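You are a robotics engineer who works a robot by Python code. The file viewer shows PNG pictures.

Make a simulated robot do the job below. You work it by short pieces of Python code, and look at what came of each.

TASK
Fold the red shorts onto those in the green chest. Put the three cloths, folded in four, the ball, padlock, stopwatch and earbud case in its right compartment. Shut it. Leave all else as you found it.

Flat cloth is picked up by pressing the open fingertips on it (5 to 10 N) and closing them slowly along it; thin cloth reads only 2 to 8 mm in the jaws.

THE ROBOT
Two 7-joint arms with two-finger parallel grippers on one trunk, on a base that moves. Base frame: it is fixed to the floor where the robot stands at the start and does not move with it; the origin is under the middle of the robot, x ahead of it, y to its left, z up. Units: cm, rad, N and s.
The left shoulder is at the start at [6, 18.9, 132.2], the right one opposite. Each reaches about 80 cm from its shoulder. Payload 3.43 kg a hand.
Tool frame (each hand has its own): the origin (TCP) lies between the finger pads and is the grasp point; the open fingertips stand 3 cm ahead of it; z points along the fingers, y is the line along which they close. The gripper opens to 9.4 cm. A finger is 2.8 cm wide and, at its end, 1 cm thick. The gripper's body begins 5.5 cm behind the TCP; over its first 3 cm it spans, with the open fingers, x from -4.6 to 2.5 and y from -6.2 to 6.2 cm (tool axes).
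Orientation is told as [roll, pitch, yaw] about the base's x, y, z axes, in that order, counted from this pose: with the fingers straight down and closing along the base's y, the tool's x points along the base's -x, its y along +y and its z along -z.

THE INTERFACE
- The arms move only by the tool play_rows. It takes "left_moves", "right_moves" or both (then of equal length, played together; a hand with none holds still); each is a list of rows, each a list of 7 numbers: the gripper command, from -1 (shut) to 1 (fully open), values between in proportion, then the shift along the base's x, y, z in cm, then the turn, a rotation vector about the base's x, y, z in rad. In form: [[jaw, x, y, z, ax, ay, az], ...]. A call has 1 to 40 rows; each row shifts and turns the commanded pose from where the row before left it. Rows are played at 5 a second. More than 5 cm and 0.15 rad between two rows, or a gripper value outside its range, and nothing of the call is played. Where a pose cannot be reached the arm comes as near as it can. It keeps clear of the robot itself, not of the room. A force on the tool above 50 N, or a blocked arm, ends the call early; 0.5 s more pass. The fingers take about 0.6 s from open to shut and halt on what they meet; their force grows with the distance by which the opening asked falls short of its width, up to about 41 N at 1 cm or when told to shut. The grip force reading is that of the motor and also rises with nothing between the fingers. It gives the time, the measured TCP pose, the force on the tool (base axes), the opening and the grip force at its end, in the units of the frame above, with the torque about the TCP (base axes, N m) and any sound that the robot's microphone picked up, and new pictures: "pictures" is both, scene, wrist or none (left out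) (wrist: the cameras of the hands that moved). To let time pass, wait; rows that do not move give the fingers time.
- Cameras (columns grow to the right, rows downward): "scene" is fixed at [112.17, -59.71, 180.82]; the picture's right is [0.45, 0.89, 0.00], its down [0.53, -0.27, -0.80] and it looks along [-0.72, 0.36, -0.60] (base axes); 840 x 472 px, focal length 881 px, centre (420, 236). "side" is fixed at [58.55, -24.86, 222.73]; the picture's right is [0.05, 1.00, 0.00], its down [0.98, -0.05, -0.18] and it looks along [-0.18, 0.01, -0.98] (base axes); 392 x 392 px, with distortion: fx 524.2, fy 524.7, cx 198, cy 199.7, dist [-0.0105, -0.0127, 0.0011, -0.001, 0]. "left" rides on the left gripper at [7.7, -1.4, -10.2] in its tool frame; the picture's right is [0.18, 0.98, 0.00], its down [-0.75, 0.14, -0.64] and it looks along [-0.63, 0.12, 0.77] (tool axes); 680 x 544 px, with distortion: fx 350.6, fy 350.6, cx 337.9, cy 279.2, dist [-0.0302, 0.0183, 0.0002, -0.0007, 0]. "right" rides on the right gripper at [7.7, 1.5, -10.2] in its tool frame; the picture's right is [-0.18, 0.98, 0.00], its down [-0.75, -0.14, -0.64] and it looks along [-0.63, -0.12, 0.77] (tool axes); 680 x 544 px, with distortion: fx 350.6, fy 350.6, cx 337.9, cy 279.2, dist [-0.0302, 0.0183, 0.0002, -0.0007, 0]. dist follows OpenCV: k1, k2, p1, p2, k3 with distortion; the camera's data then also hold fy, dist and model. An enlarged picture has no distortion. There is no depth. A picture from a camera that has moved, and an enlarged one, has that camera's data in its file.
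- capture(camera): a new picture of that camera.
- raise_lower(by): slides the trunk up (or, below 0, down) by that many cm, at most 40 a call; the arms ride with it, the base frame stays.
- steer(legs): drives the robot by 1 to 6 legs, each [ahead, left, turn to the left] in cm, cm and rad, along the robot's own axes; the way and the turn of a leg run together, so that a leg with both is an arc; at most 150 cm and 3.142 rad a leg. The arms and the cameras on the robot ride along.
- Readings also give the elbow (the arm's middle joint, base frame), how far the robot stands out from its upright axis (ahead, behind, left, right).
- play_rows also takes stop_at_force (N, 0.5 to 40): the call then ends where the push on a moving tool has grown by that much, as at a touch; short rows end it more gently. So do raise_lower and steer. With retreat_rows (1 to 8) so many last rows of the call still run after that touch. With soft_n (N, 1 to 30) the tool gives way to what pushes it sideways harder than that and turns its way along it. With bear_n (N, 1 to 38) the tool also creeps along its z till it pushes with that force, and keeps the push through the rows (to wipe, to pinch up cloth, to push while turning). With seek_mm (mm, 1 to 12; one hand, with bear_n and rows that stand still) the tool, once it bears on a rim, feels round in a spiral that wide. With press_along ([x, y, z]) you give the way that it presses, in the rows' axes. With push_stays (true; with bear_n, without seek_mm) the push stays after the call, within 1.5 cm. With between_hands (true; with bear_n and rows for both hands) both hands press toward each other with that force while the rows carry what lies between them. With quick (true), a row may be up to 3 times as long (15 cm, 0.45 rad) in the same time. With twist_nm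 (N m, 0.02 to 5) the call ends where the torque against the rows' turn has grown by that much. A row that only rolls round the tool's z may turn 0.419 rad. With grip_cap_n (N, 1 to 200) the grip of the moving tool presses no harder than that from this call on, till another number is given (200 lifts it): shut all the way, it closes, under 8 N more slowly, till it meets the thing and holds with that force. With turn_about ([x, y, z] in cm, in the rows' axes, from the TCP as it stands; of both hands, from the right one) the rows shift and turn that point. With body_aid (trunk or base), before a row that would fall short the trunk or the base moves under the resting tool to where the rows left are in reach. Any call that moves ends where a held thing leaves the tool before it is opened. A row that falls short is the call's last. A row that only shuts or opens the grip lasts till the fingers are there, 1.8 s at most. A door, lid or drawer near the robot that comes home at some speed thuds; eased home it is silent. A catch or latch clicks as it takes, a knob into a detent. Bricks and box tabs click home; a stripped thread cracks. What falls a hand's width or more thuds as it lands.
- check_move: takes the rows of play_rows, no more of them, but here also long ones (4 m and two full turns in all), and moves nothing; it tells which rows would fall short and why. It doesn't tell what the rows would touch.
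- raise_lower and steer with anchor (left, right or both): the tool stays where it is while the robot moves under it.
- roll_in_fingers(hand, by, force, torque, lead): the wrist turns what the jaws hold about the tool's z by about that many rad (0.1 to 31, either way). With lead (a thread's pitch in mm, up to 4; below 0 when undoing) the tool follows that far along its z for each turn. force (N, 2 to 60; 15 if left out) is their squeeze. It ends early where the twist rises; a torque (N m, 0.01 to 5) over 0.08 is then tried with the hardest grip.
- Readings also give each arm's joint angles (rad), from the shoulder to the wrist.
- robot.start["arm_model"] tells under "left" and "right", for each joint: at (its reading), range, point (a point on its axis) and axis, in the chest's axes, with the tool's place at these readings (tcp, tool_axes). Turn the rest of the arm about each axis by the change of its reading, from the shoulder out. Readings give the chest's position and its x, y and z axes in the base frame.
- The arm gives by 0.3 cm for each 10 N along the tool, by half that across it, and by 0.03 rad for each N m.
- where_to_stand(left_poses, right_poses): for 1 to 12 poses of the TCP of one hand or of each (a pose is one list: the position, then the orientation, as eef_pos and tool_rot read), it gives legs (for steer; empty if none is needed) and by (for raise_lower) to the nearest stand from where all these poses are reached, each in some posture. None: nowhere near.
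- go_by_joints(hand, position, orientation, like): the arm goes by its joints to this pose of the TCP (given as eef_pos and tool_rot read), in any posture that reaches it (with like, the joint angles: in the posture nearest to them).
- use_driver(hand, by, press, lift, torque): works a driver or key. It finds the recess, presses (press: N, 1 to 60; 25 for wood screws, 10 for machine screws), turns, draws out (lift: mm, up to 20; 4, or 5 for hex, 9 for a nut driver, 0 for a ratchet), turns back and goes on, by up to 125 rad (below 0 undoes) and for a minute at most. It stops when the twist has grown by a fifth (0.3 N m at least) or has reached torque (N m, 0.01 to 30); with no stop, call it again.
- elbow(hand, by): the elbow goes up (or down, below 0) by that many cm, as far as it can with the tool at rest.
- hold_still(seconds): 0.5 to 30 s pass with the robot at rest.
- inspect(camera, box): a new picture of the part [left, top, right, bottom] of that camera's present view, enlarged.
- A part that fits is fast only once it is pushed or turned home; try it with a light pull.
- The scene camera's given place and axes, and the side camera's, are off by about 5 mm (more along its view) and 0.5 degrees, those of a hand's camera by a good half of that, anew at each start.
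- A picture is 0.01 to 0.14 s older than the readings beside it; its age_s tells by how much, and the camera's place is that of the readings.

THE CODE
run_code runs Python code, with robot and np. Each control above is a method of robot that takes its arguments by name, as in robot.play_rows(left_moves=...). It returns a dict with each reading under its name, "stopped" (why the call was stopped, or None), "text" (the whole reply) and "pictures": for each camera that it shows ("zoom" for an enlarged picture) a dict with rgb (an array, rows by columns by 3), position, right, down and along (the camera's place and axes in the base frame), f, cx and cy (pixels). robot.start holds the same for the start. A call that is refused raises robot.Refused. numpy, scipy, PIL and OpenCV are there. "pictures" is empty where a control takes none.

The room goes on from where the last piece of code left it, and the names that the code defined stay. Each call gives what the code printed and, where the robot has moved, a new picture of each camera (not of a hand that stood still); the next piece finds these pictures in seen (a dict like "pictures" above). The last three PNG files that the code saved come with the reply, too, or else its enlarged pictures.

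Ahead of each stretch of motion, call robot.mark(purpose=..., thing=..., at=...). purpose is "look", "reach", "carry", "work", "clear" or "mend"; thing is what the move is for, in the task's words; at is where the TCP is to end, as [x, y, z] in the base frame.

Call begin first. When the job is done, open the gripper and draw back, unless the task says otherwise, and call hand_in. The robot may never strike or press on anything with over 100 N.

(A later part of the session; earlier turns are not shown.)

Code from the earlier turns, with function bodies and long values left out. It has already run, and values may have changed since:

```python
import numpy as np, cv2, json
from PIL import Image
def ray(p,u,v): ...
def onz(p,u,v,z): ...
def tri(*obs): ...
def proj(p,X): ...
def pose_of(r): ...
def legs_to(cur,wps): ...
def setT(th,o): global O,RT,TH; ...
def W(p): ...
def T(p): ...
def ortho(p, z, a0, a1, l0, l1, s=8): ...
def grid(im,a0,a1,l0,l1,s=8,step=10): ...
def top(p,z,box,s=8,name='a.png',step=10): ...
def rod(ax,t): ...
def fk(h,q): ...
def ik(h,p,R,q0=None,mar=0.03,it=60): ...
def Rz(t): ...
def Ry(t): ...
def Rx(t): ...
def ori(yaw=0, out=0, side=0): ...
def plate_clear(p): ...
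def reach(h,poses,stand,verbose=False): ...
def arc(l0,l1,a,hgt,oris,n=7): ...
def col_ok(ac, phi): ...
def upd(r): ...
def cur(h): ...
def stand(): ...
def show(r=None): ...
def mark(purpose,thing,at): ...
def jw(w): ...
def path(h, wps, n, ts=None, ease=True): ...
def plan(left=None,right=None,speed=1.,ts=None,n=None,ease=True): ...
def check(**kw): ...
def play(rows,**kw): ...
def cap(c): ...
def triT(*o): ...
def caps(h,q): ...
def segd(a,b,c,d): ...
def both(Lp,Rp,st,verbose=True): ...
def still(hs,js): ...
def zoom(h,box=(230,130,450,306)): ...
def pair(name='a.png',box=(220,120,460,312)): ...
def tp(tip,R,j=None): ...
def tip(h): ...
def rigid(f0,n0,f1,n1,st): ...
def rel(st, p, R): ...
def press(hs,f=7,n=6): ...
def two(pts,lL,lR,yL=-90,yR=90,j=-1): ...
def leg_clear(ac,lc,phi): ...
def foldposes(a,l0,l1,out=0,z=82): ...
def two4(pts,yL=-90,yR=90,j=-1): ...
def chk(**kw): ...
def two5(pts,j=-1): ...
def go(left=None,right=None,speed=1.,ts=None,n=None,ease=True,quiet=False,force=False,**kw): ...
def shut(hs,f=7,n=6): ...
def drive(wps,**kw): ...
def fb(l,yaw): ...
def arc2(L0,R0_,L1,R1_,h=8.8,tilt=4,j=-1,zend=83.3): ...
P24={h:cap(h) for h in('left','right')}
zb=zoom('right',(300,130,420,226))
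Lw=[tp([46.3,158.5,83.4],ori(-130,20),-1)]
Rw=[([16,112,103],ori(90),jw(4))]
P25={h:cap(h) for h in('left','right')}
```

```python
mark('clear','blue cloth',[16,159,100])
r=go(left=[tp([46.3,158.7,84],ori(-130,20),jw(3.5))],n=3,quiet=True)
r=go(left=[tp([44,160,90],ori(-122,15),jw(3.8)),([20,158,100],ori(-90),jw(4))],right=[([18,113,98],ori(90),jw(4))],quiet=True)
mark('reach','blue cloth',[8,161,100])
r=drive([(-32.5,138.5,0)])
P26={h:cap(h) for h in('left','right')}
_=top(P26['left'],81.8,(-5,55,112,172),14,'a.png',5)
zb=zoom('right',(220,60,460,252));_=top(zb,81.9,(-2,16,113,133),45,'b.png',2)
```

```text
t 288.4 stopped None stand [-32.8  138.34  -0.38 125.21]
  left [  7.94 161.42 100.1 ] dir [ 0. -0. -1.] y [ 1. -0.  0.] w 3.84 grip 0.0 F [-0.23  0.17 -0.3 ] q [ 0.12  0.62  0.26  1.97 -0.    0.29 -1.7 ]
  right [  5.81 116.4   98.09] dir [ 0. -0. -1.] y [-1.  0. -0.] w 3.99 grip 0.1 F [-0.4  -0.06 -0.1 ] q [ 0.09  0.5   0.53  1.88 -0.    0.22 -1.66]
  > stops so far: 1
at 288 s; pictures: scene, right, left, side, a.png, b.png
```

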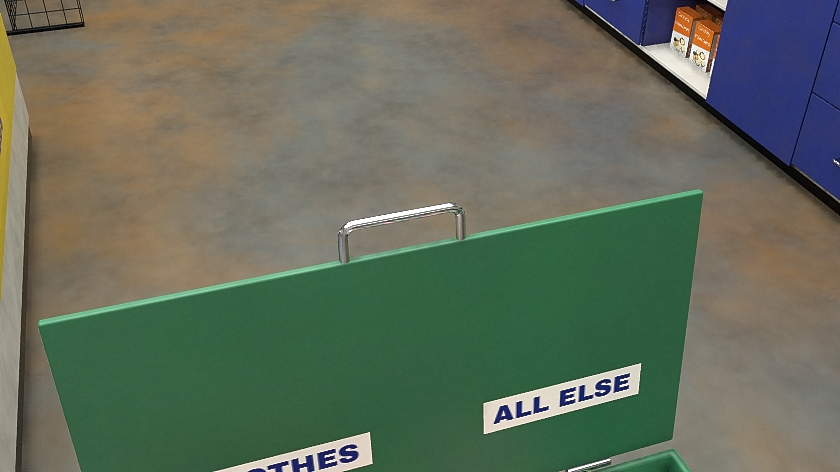

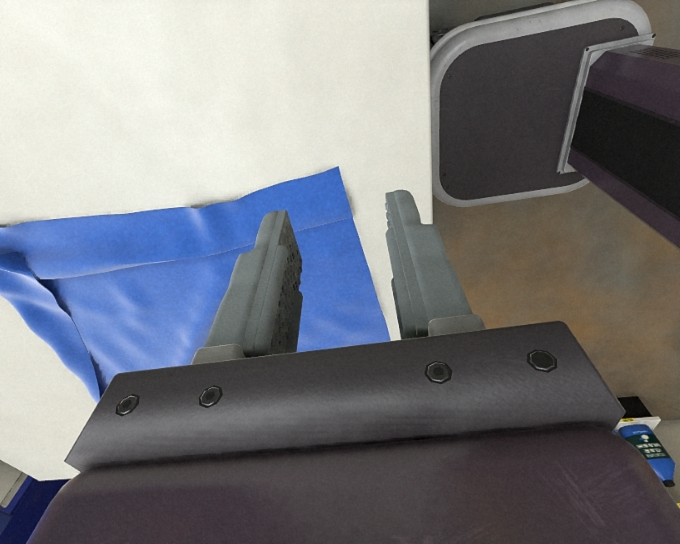

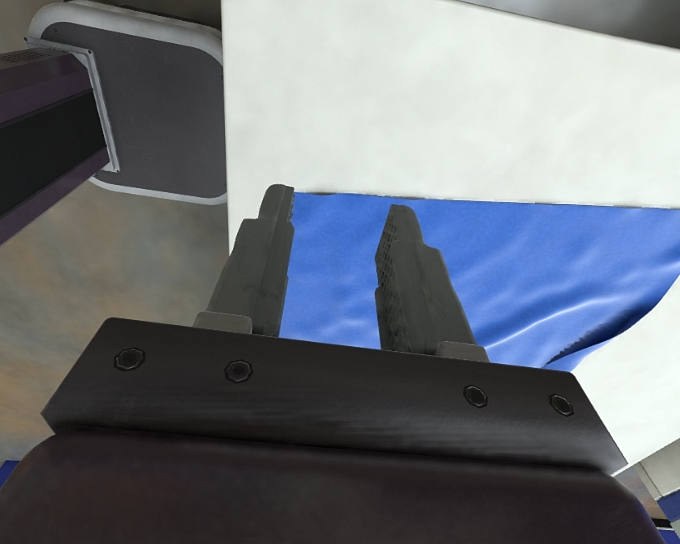

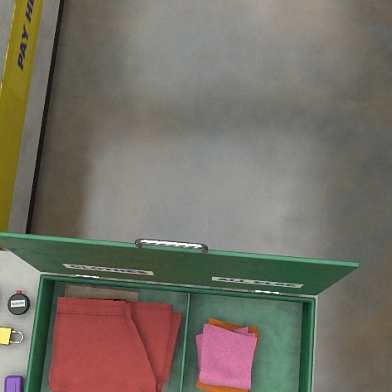

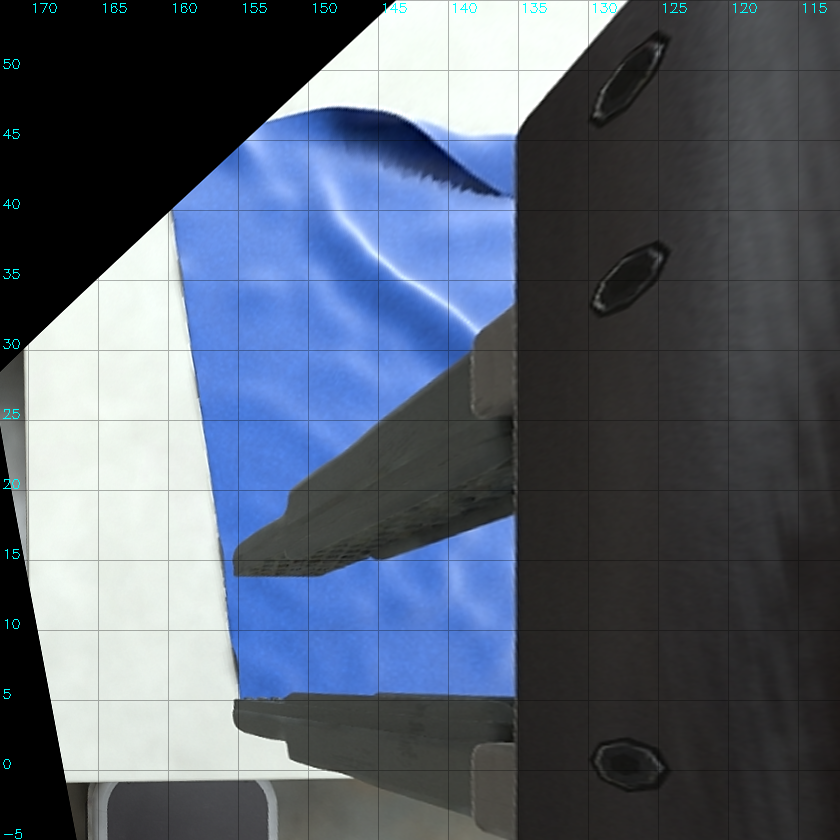

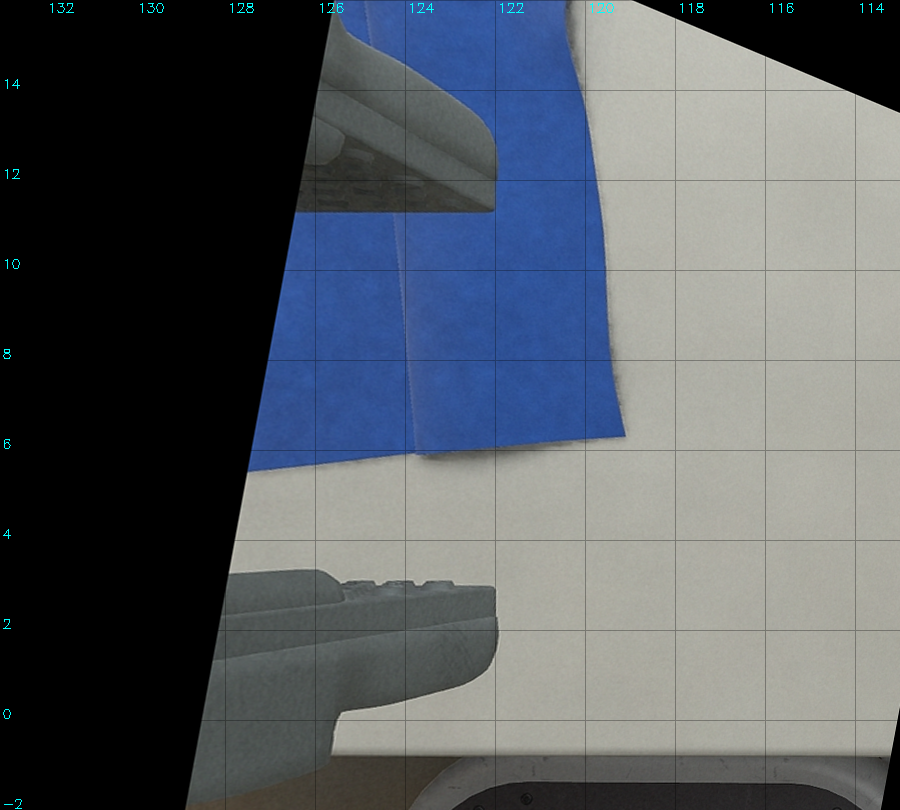

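```python
mark('reach','blue cloth',[5.5,153,90])
r=go(left=[([5.6,153,91],ori(-90,-2),jw(3.6))],right=[([8.4,119.8,91],ori(90),jw(3.6))],speed=.8)
P27={h:cap(h) for h in('left','right')}
_=top(P27['left'],81.9,(-2,16,143,163),40,'a.png',2)
```

```text
t 290.0 stopped None stand [-32.79 138.33  -0.38 125.17]
  left [  5.72 152.95  90.95] dir [-0.04  0.   -1.  ] y [ 1.    0.   -0.04] w 3.54 grip 0.0 F [-0.11  0.09 -0.2 ] q [-0.12  0.84  0.36  1.87  0.03  0.11 -1.48]
  right [  8.52 119.76  90.94] dir [ 0. -0. -1.] y [-1. -0.  0.] w 3.69 grip 0.2 F [-0.44 -0.46 -0.3 ] q [-0.02  0.75  0.55  1.67 -0.01  0.17 -1.54]
  > left joints allow a turn about the tool's z of: [1.571, -4.538]
  > right joints allow a turn about the tool's z of: [4.538, -1.396]
  > stops so far: 1
at 290 s; pictures: scene, right, left, side, a.png
```

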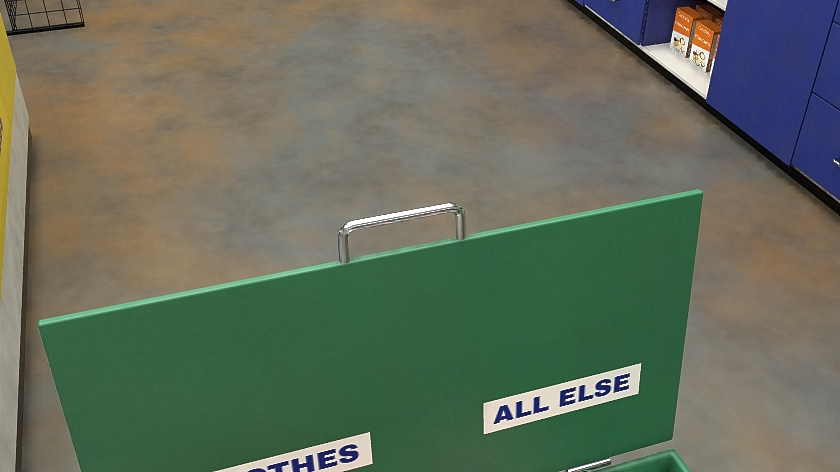

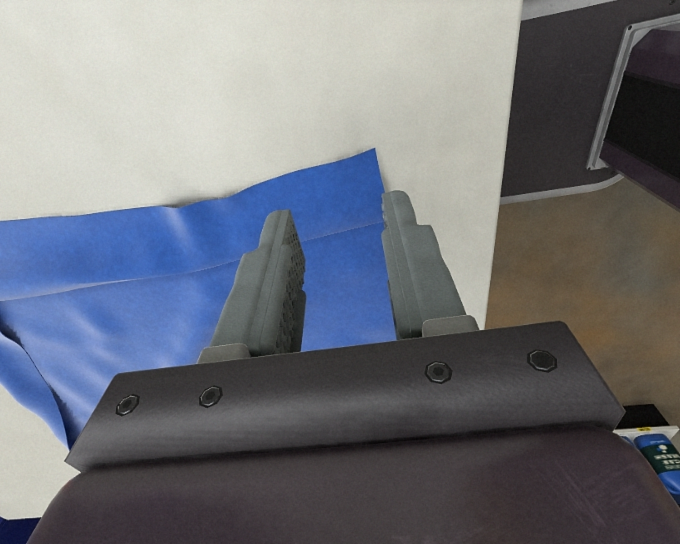

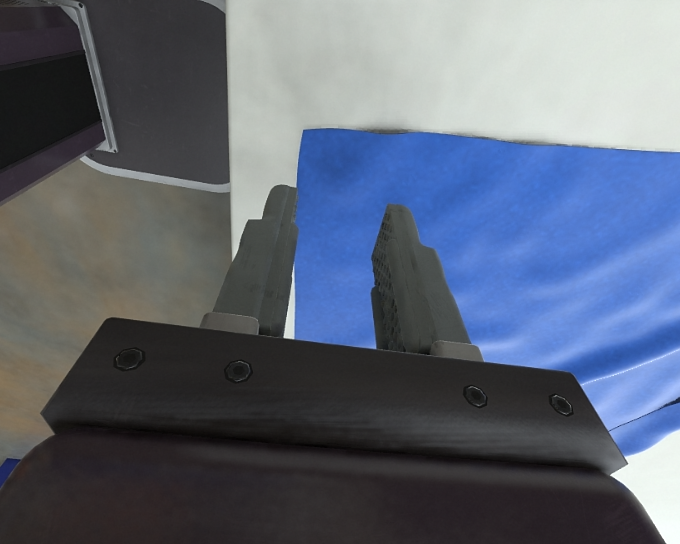

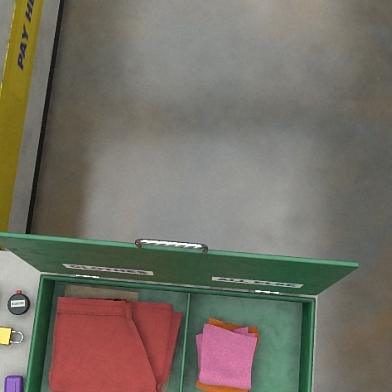

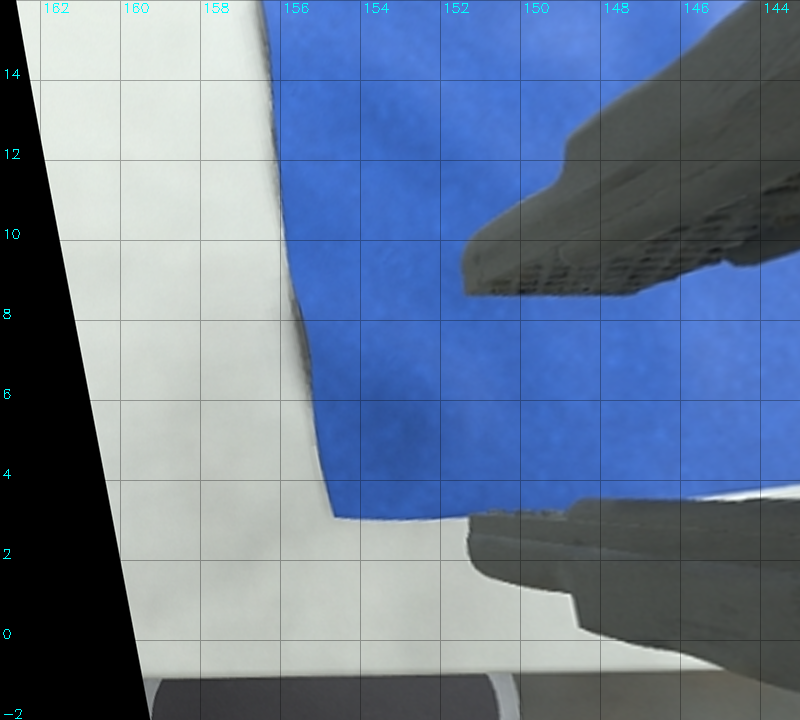

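```python
mark('reach','blue cloth',[5.35,153.1,85])
r=go(left=[([5.35,153.1,85.6],ori(-90))],right=[([8.6,119.9,85.6],ori(90))],speed=.7,quiet=True)
r=press(['left','right'],7,5)
pair('a.png')
mark('work','blue cloth',[5.35,153.1,85])
r=shut(['left','right'],7,4)
pair('b.png')
```

```text
t 292.2 stopped None stand [-32.79 138.33  -0.38 125.21]
  left [  5.35 153.08  84.96] dir [ 0.  0. -1.] y [1. 0. 0.] w 3.51 grip 0.2 F [0.3  0.04 7.2 ] q [-0.12  0.91  0.6   1.63  0.15  0.   -1.6 ]
  right [  8.6  119.86  84.99] dir [-0.    0.01 -1.  ] y [-1. -0.  0.] w 3.39 grip 0.1 F [-0.62 -0.59  7.9 ] q [-0.01  0.94  0.57  1.52  0.07  0.11 -1.62]
  > left joints allow a turn about the tool's z of: [4.363, -6.283]
  > right joints allow a turn about the tool's z of: [5.061, -1.396]
  > stops so far: 1
t 293.7 stopped None stand [-32.79 138.33  -0.38 125.18]
  left [  5.36 153.1   84.96] dir [ 0.  0. -1.] y [1. 0. 0.] w 0.15 grip 41.6 F [-0.03 -0.51  8.3 ] q [-0.12  0.91  0.6   1.63  0.15  0.   -1.6 ]
  right [  8.66 119.87  85.01] dir [ 0.    0.01 -1.  ] y [-1. -0. -0.] w 0.15 grip 38.2 F [0.5  0.07 8.3 ] q [-0.01  0.94  0.57  1.52  0.06  0.1  -1.62]
  > left joints allow a turn about the tool's z of: [4.363, -6.283]
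  > right joints allow a turn about the tool's z of: [5.061, -1.396]
  > stops so far: 1
at 294 s; pictures: scene, right, left, side, a.png, b.png
```

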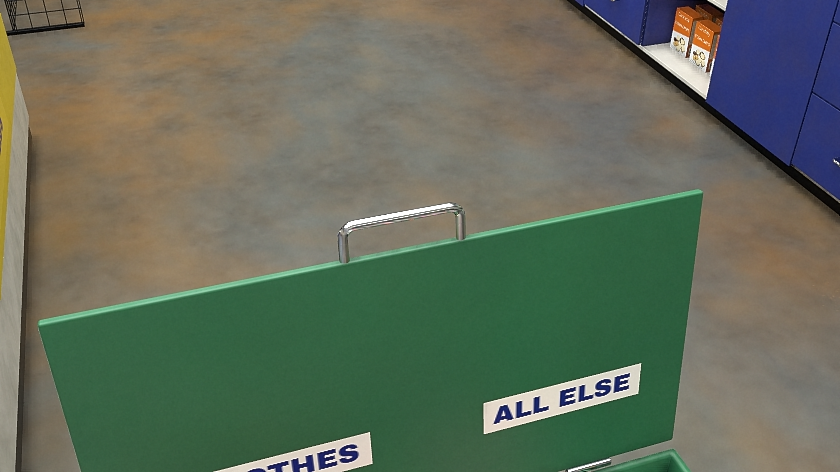

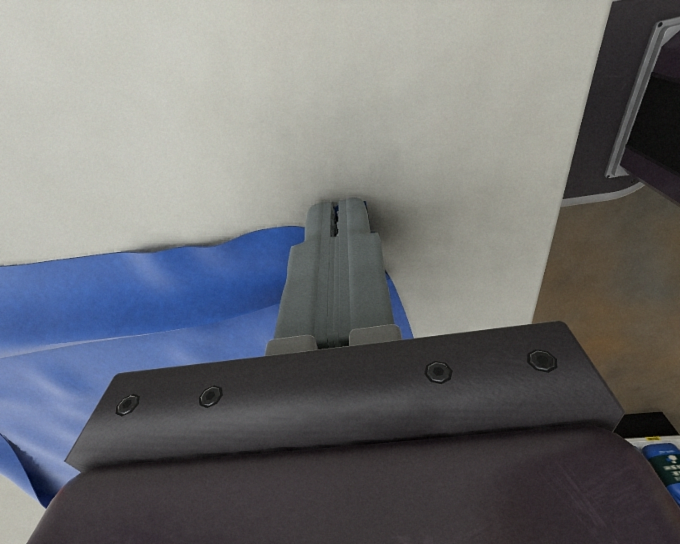

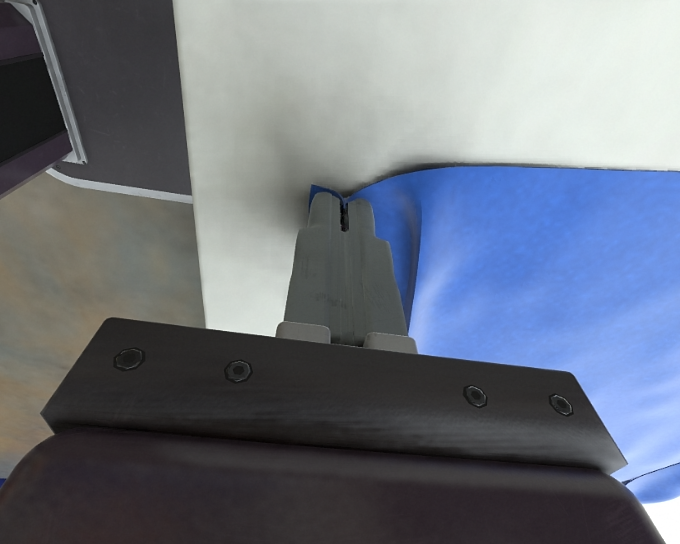

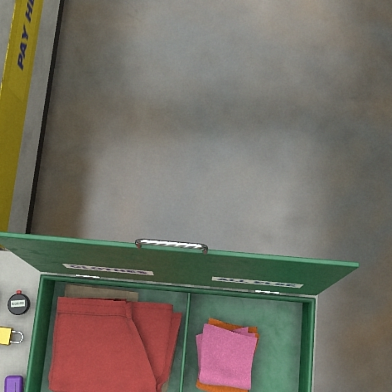

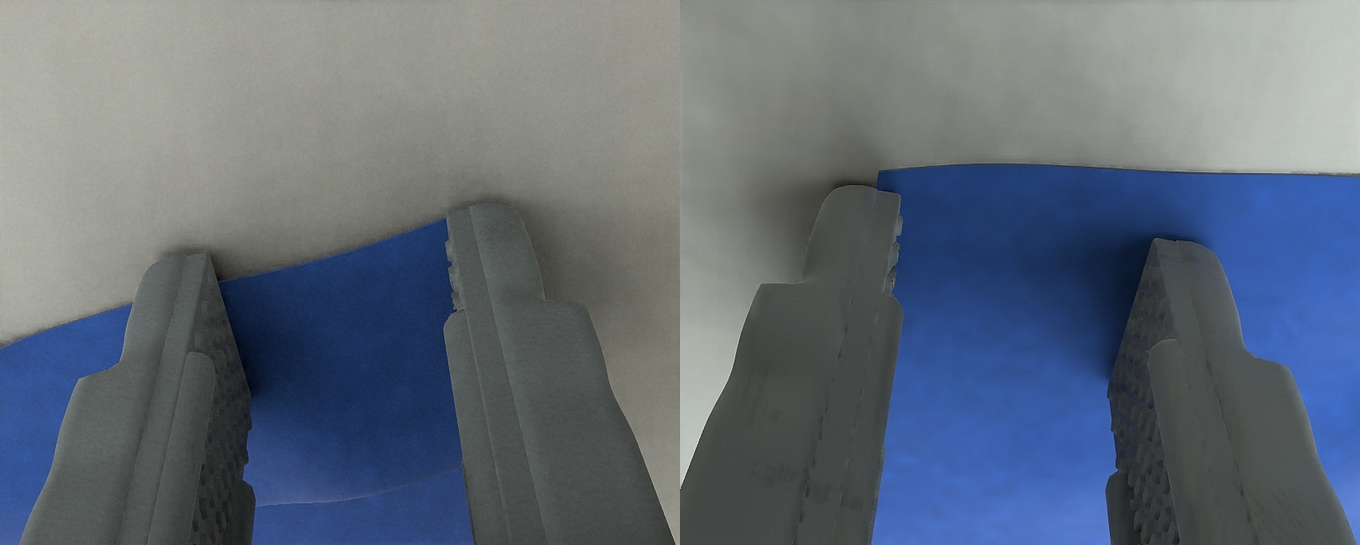

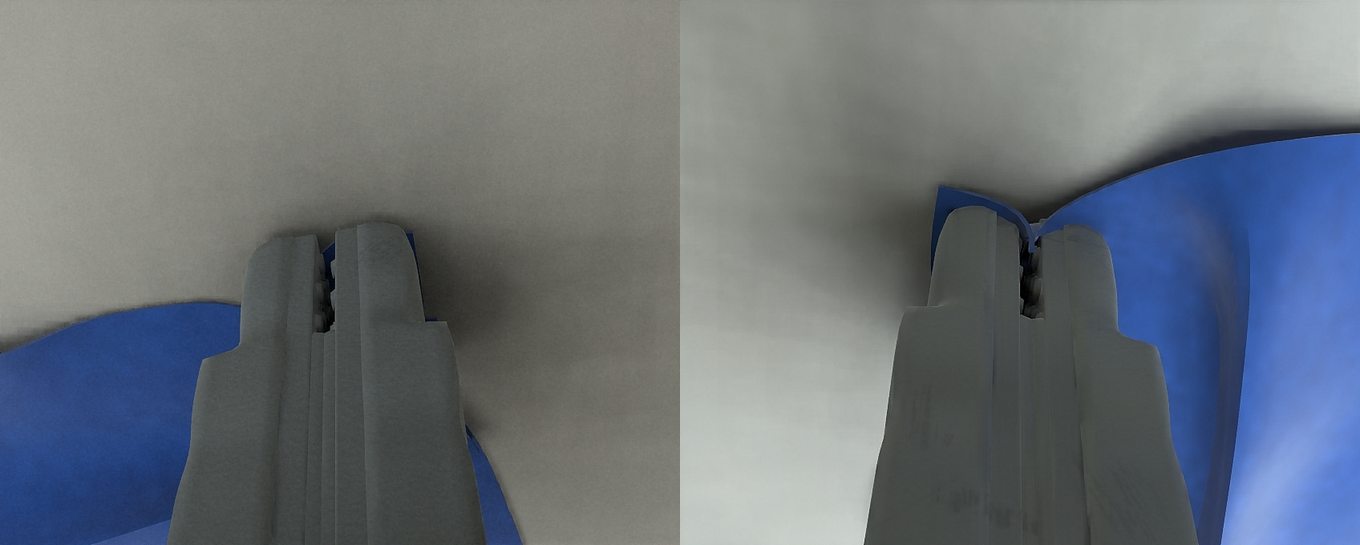

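```python
mark('work','blue cloth',[8,155,129])
r=go(left=[([5.8,153.1,88],None,-1),([8,154,100],ori(-90),-1),([8,155.5,116],ori(-90),-1)],right=[([8.8,119.9,88],None,-1),([9,119.7,100],ori(90),-1),([8,120,116],ori(90),-1)],speed=.7)
r=upd(robot.raise_lower(by=13));show()
r=go(left=[([8,158.5,129],None,-1)],right=[([8,117,129],None,-1)],n=6,ease=False,stop_at_force=2)
```

```text
t 296.8 stopped None stand [-32.79 138.33  -0.38 125.52]
  left [  8.02 155.52 115.63] dir [-0. -0. -1.] y [ 1.  0. -0.] w 0.15 grip 41.5 F [-0.66  0.41 -0.7 ] q [-0.04  0.25  0.19  1.97  0.    0.74 -1.53]
  right [  8.07 120.   115.7 ] dir [-0. -0. -1.] y [-1. -0.  0.] w 0.15 grip 37.8 F [-0.82 -0.62 -0.5 ] q [-0.02  0.16  0.35  1.86  0.    0.77 -1.55]
  > left joints allow a turn about the tool's z of: [1.396, -4.538]
  > right joints allow a turn about the tool's z of: [4.538, -1.396]
  > stops so far: 1
t 298.8 stopped None stand [-32.79 138.33  -0.38 138.23]
  left [  8.11 155.54 128.59] dir [-0. -0. -1.] y [ 1.  0. -0.] w 0.15 grip 40.5 F [-0.04  0.3  -0.4 ] q [-0.04  0.28  0.12  2.    0.    0.74 -1.53]
  right [  8.02 119.97 128.63] dir [-0.01 -0.   -1.  ] y [-1.   -0.    0.01] w 0.15 grip 38.3 F [-0.41  0.04 -0.5 ] q [-0.02  0.19  0.29  1.9   0.    0.77 -1.55]
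  > stops so far: 1
t 300.7 stopped stopped in row 6 (left hand): the force on the tool changed by as much as was asked; the commanded pose now lies on the row's line, as far along as the tool got stand [-32.79 138.33  -0.38 138.23]
  left [  7.93 157.73 128.94] dir [-0. -0. -1.] y [ 1.  0. -0.] w 0.15 grip 40.5 F [-0.18 -1.64 -0.3 ] q [ 0.02  0.27  0.12  2.    0.01  0.75 -1.6 ]
  right [  8.   117.75 128.99] dir [-0.01 -0.   -1.  ] y [-1.    0.01  0.01] w 0.15 grip 38.1 F [-0.69  2.03 -0.3 ] q [ 0.04  0.19  0.28  1.89 -0.01  0.79 -1.6 ]
  > left joints allow a turn about the tool's z of: [1.396, -4.538]
  > right joints allow a turn about the tool's z of: [4.538, -1.396]
  > stops so far: 1
  > stopped in row 6 (left hand): the force on the tool changed by as much as was asked; the commanded pose now lies on the row's line, as far along as the tool got
at 301 s; pictures: scene, right, left, side
```

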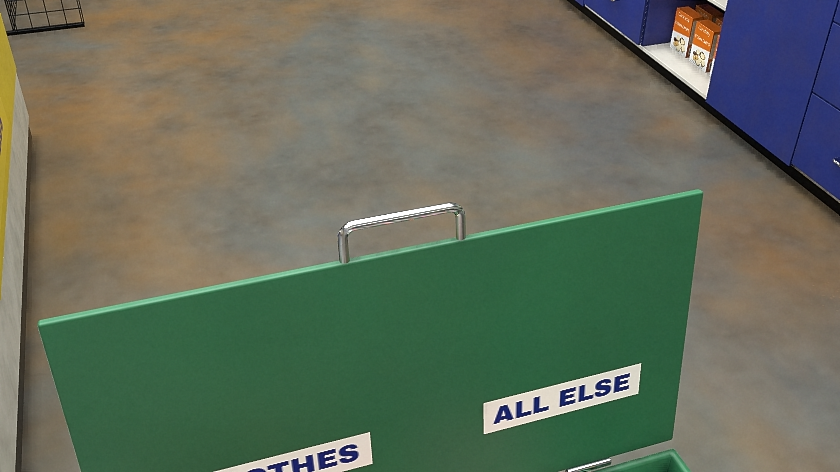

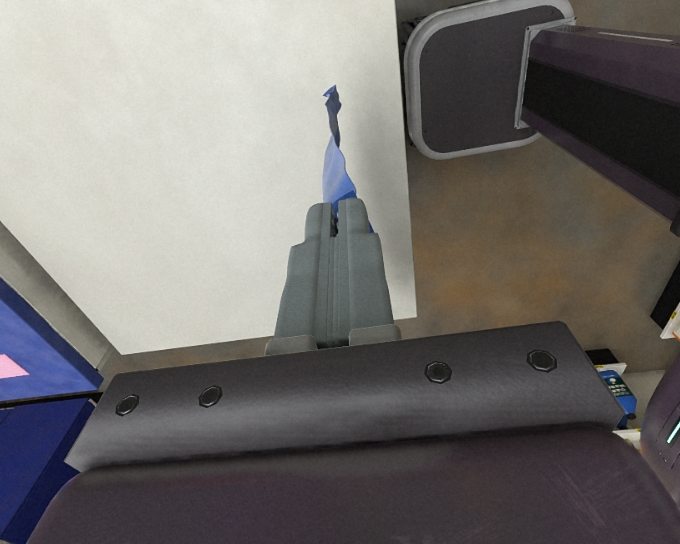

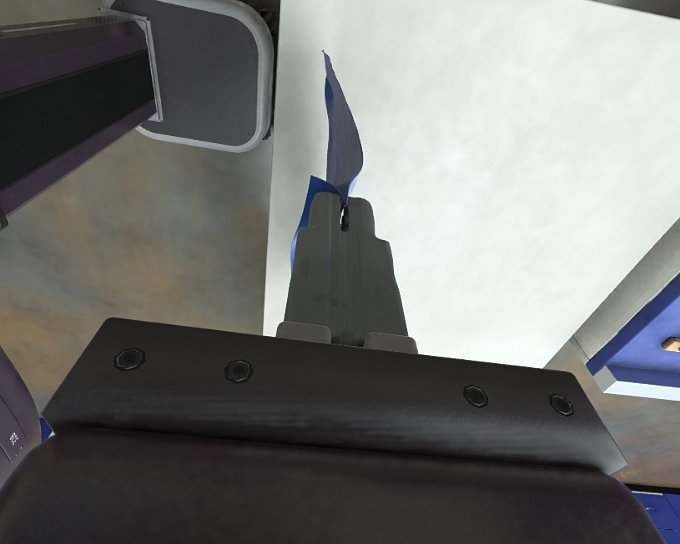

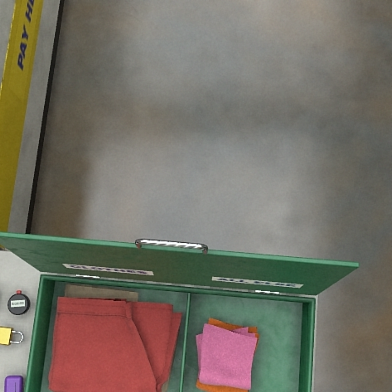

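```python
mark('work','blue cloth',[15,157.5,122])
r=go(left=[([-3.5,157.5,129],None,-1)],right=[([-3.5,118,129],None,-1)],n=8,quiet=True)
r=upd(robot.raise_lower(by=-7));show()
P28={h:cap(h) for h in('left','right')}
Image.fromarray(np.hstack([P28['right']['rgb'],P28['left']['rgb']])).save('c.png')
r=go(left=[([15,157.5,122],ori(-90,3),-1)],right=[([15,118,122],ori(90,3),-1)],n=10)
P29={h:cap(h) for h in('left','right')}
_=top(P29['left'],81.8,(-8,25,110,170),16,'a.png',5);_=top(P29['right'],81.8,(-8,25,110,170),16,'b.png',5)
```

```text
t 304.4 stopped None stand [-32.79 138.33  -0.38 131.32]
  left [ -3.59 157.47 122.11] dir [ 0. -0. -1.] y [1. 0. 0.] w 0.15 grip 40.2 F [-0.2  -0.03 -0.7 ] q [ 0.02 -0.09  0.23  2.36  0.    0.64 -1.59]
  right [ -3.59 118.05 122.04] dir [-0.01 -0.01 -1.  ] y [-1.    0.01  0.01] w 0.15 grip 38.5 F [-0.24  0.27 -0.8 ] q [ 0.05 -0.12  0.29  2.32 -0.01  0.65 -1.6 ]
  > stops so far: 1
t 307.5 stopped None stand [-32.79 138.33  -0.38 131.31]
  left [ 15.04 157.53 121.94] dir [ 0.05 -0.   -1.  ] y [ 1.   -0.    0.05] w 0.15 grip 40.8 F [-0.24 -0.44 -0.7 ] q [ 0.01  0.41  0.14  1.73  0.    0.81 -1.58]
  right [ 15.06 117.97 121.98] dir [ 0.05  0.   -1.  ] y [-1.   -0.   -0.05] w 0.15 grip 38.2 F [-0.66  0.41  0.  ] q [ 0.04  0.39  0.19  1.69  0.01  0.82 -1.62]
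  > left joints allow a turn about the tool's z of: [1.396, -4.538]
  > right joints allow a turn about the tool's z of: [4.538, -1.396]
  > stops so far: 1
at 308 s; pictures: scene, right, left, side, c.png, a.png, b.png
```

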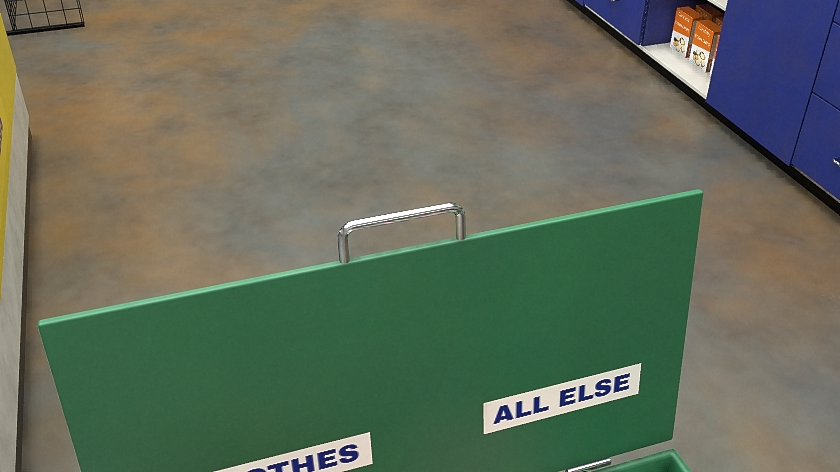

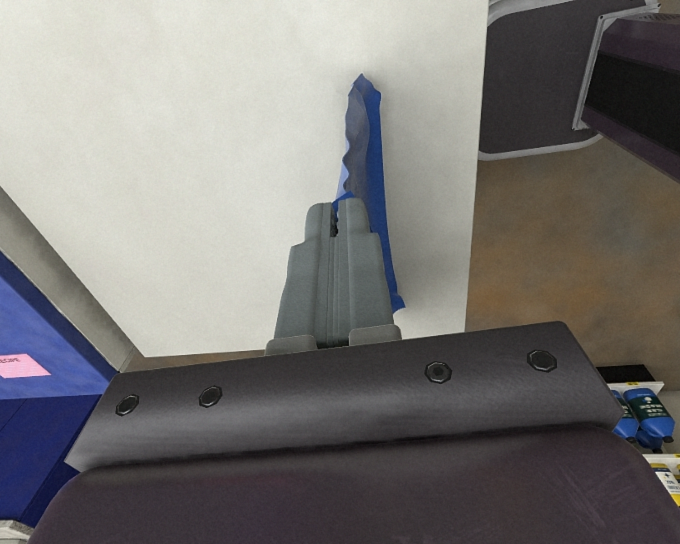

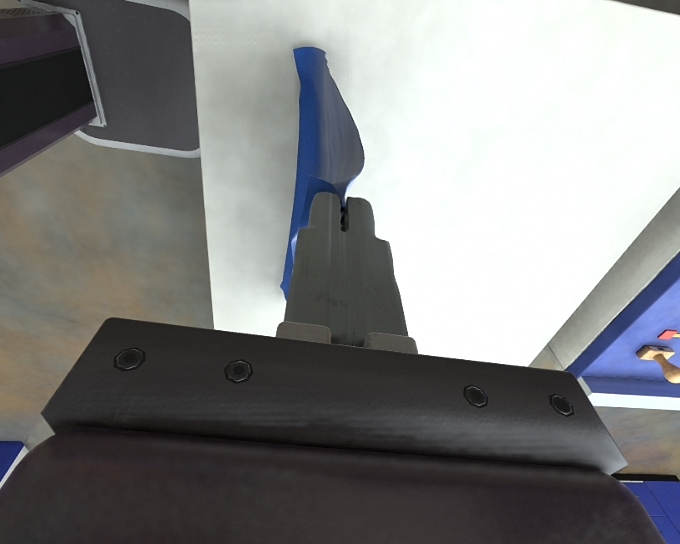

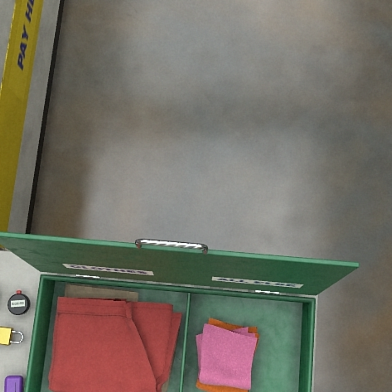

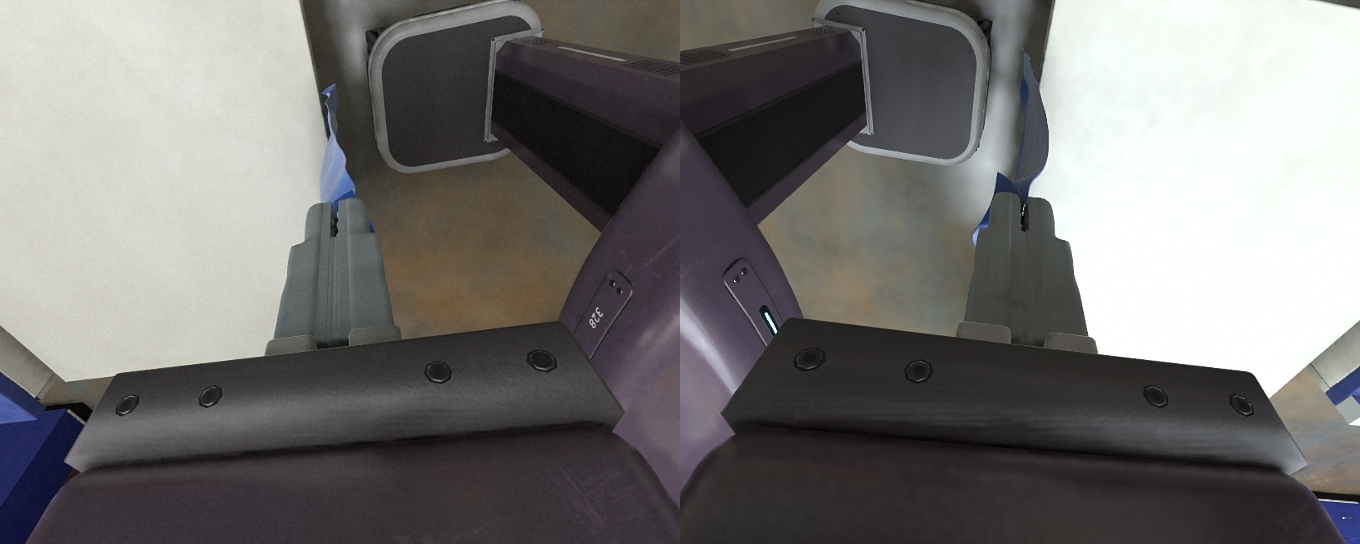

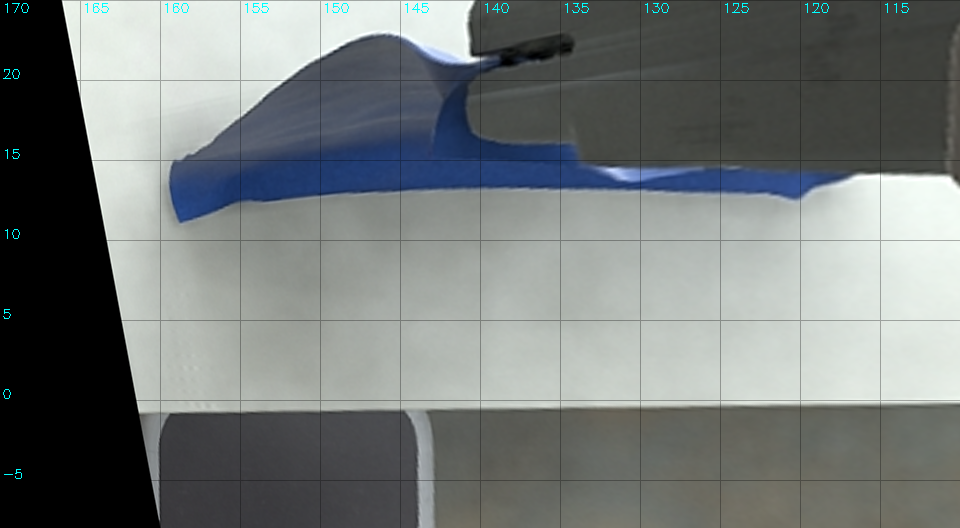

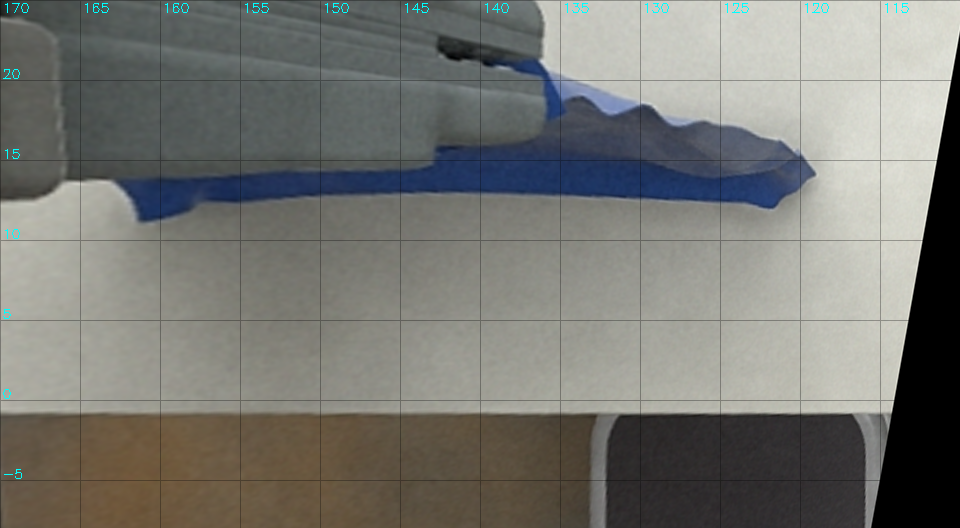

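```python
Image.fromarray(zoom('right',(325,55,415,127))['rgb']).save('c.png')
mark('work','blue cloth',[37,157.5,103])
r=drive([(-19.5,138,0)],anchor='both')
def twoB(pts,j=-1,lL=157.5,lR=118.0):
    return [tp([a,lL,z],ori(-90,t),j) for a,z,t in pts],[tp([a,lR,z],ori(90,t),j) for a,z,t in pts]
Lw,Rw=twoB([(23,111.5,3),(32,105,5),(39,100.5,6)])
r=go(left=Lw,right=Rw,speed=.7)
P30={h:cap(h) for h in('left','right')}
_=top(P30['left'],81.8,(5,45,110,170),16,'a.png',5);_=top(P30['right'],81.8,(5,45,110,170),16,'b.png',5)
```

```text
t 312.3 stopped None stand [-19.75 137.98   0.37 131.33]
  left [ 15.09 157.58 121.92] dir [ 0.05  0.   -1.  ] y [ 1.   -0.    0.05] w 0.15 grip 41.0 F [-0.09 -0.11 -0.5 ] q [ 0.02  0.02  0.25  2.2   0.    0.62 -1.6 ]
  right [ 15.05 118.02 121.99] dir [ 0.05  0.01 -1.  ] y [-1.   -0.   -0.05] w 0.15 grip 37.9 F [-0.5  -0.07 -0.4 ] q [ 0.05 -0.02  0.31  2.18  0.01  0.62 -1.63]
  > stops so far: 1
t 315.4 stopped None stand [-19.75 137.99   0.37 131.33]
  left [ 38.58 157.51 103.47] dir [ 0.1  -0.   -0.99] y [0.99 0.   0.1 ] w 0.15 grip 41.1 F [-0.33 -0.55 -0.7 ] q [ 0.01  1.01  0.19  1.23  0.01  0.6  -1.59]
  right [ 38.63 118.03 103.44] dir [ 0.11 -0.   -0.99] y [-0.99  0.   -0.11] w 0.15 grip 38.3 F [-0.66  0.41  0.  ] q [ 0.03  0.98  0.24  1.21  0.    0.6  -1.59]
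  > left joints allow a turn about the tool's z of: [1.396, -4.538]
  > right joints allow a turn about the tool's z of: [4.538, -1.396]
  > stops so far: 1
at 315 s; pictures: scene, right, left, side, c.png, a.png, b.png
```

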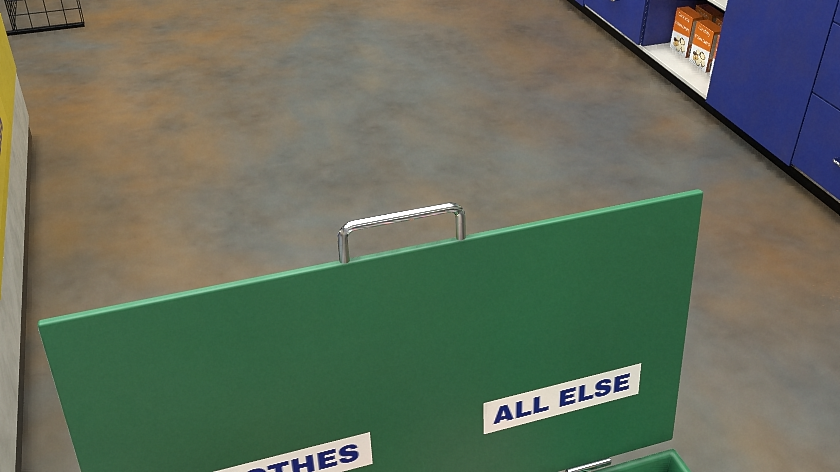

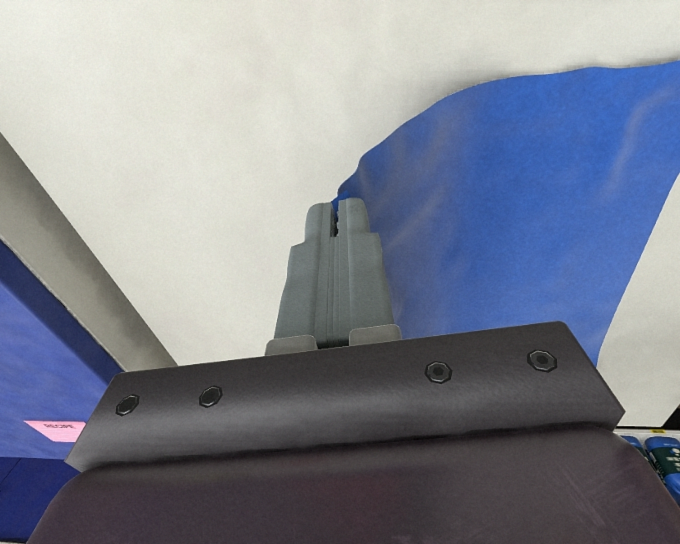

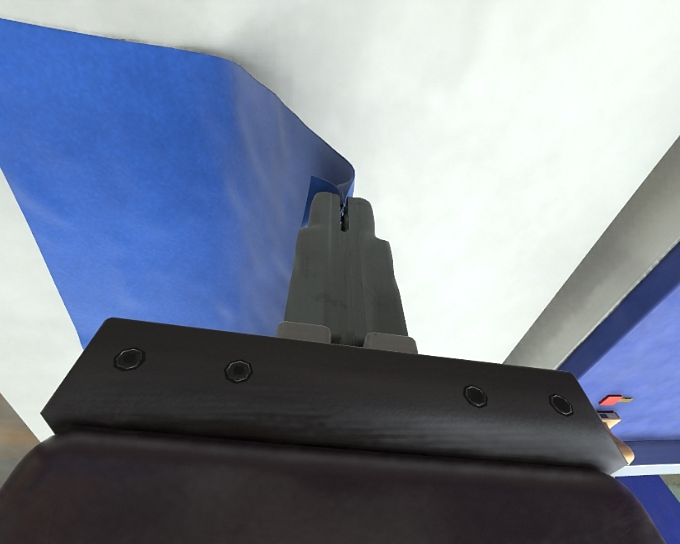

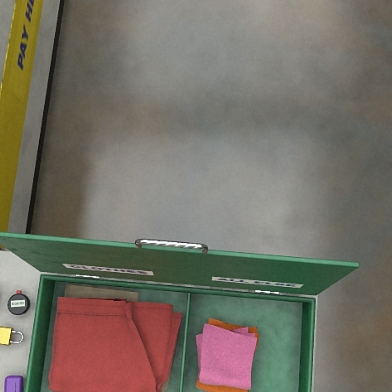

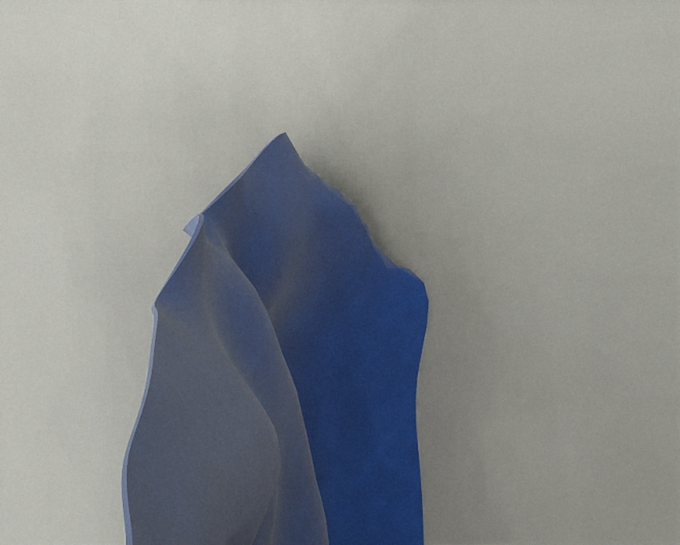

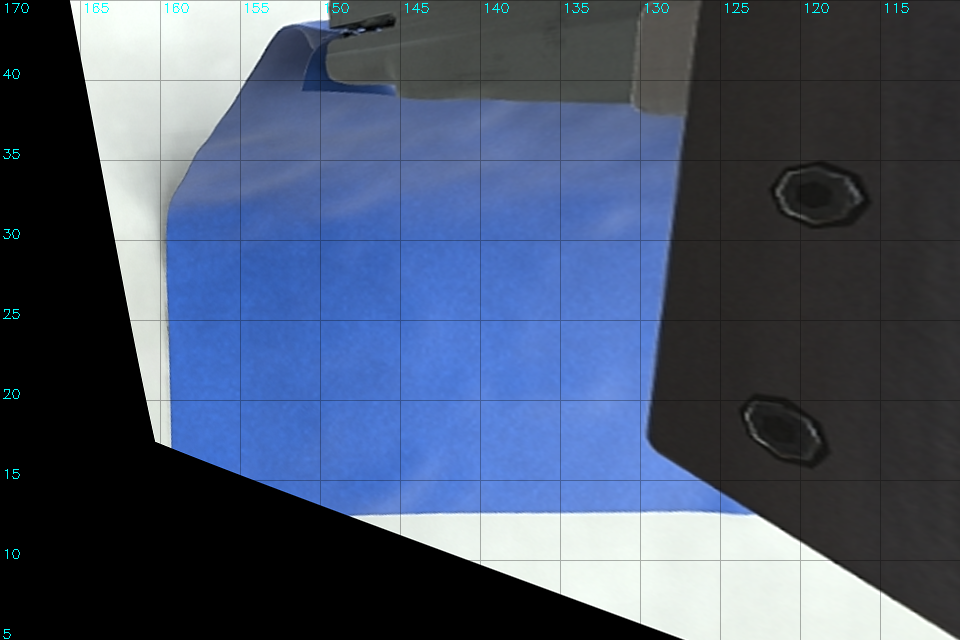

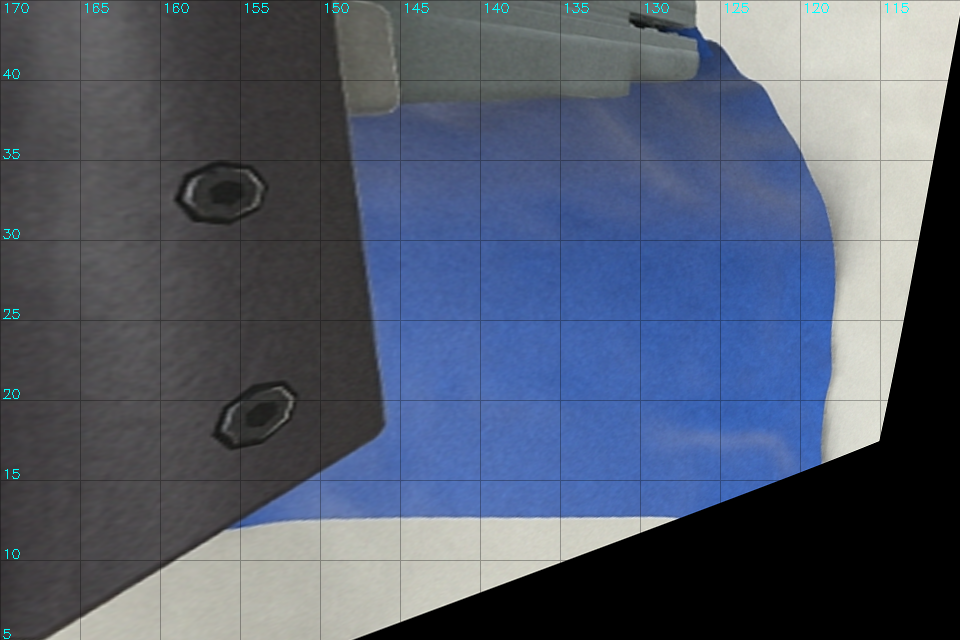

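```python
Lw,Rw=twoB([(33,99.3,2),(24.5,91.5,-2),(18,85.2,-5),(15.2,82.7,-5)],lL=157.4,lR=118.4)
mark('work','blue cloth',Lw[-1][0])
r=go(left=Lw,right=Rw,speed=.65)
pair('a.png',(170,80,510,352))
```

```text
t 318.5 stopped None stand [-19.75 137.99   0.37 131.31]
  left [ 15.54 157.37  85.71] dir [-0.09  0.   -1.  ] y [ 1.   -0.   -0.09] w 0.15 grip 40.8 F [0.06 0.31 0.1 ] q [ 0.01  1.05  0.67  1.49 -0.17  0.02 -1.42]
  right [ 15.44 118.33  85.69] dir [-0.08  0.   -1.  ] y [-1.   -0.    0.08] w 0.15 grip 38.6 F [-0.11  0.09  0.1 ] q [ 0.03  1.06  0.65  1.52  0.01 -0.01 -1.6 ]
  > left joints allow a turn about the tool's z of: [4.189, -4.538]
  > right joints allow a turn about the tool's z of: [6.283, -4.189]
  > stops so far: 1
at 319 s; pictures: scene, right, left, side, a.png
```

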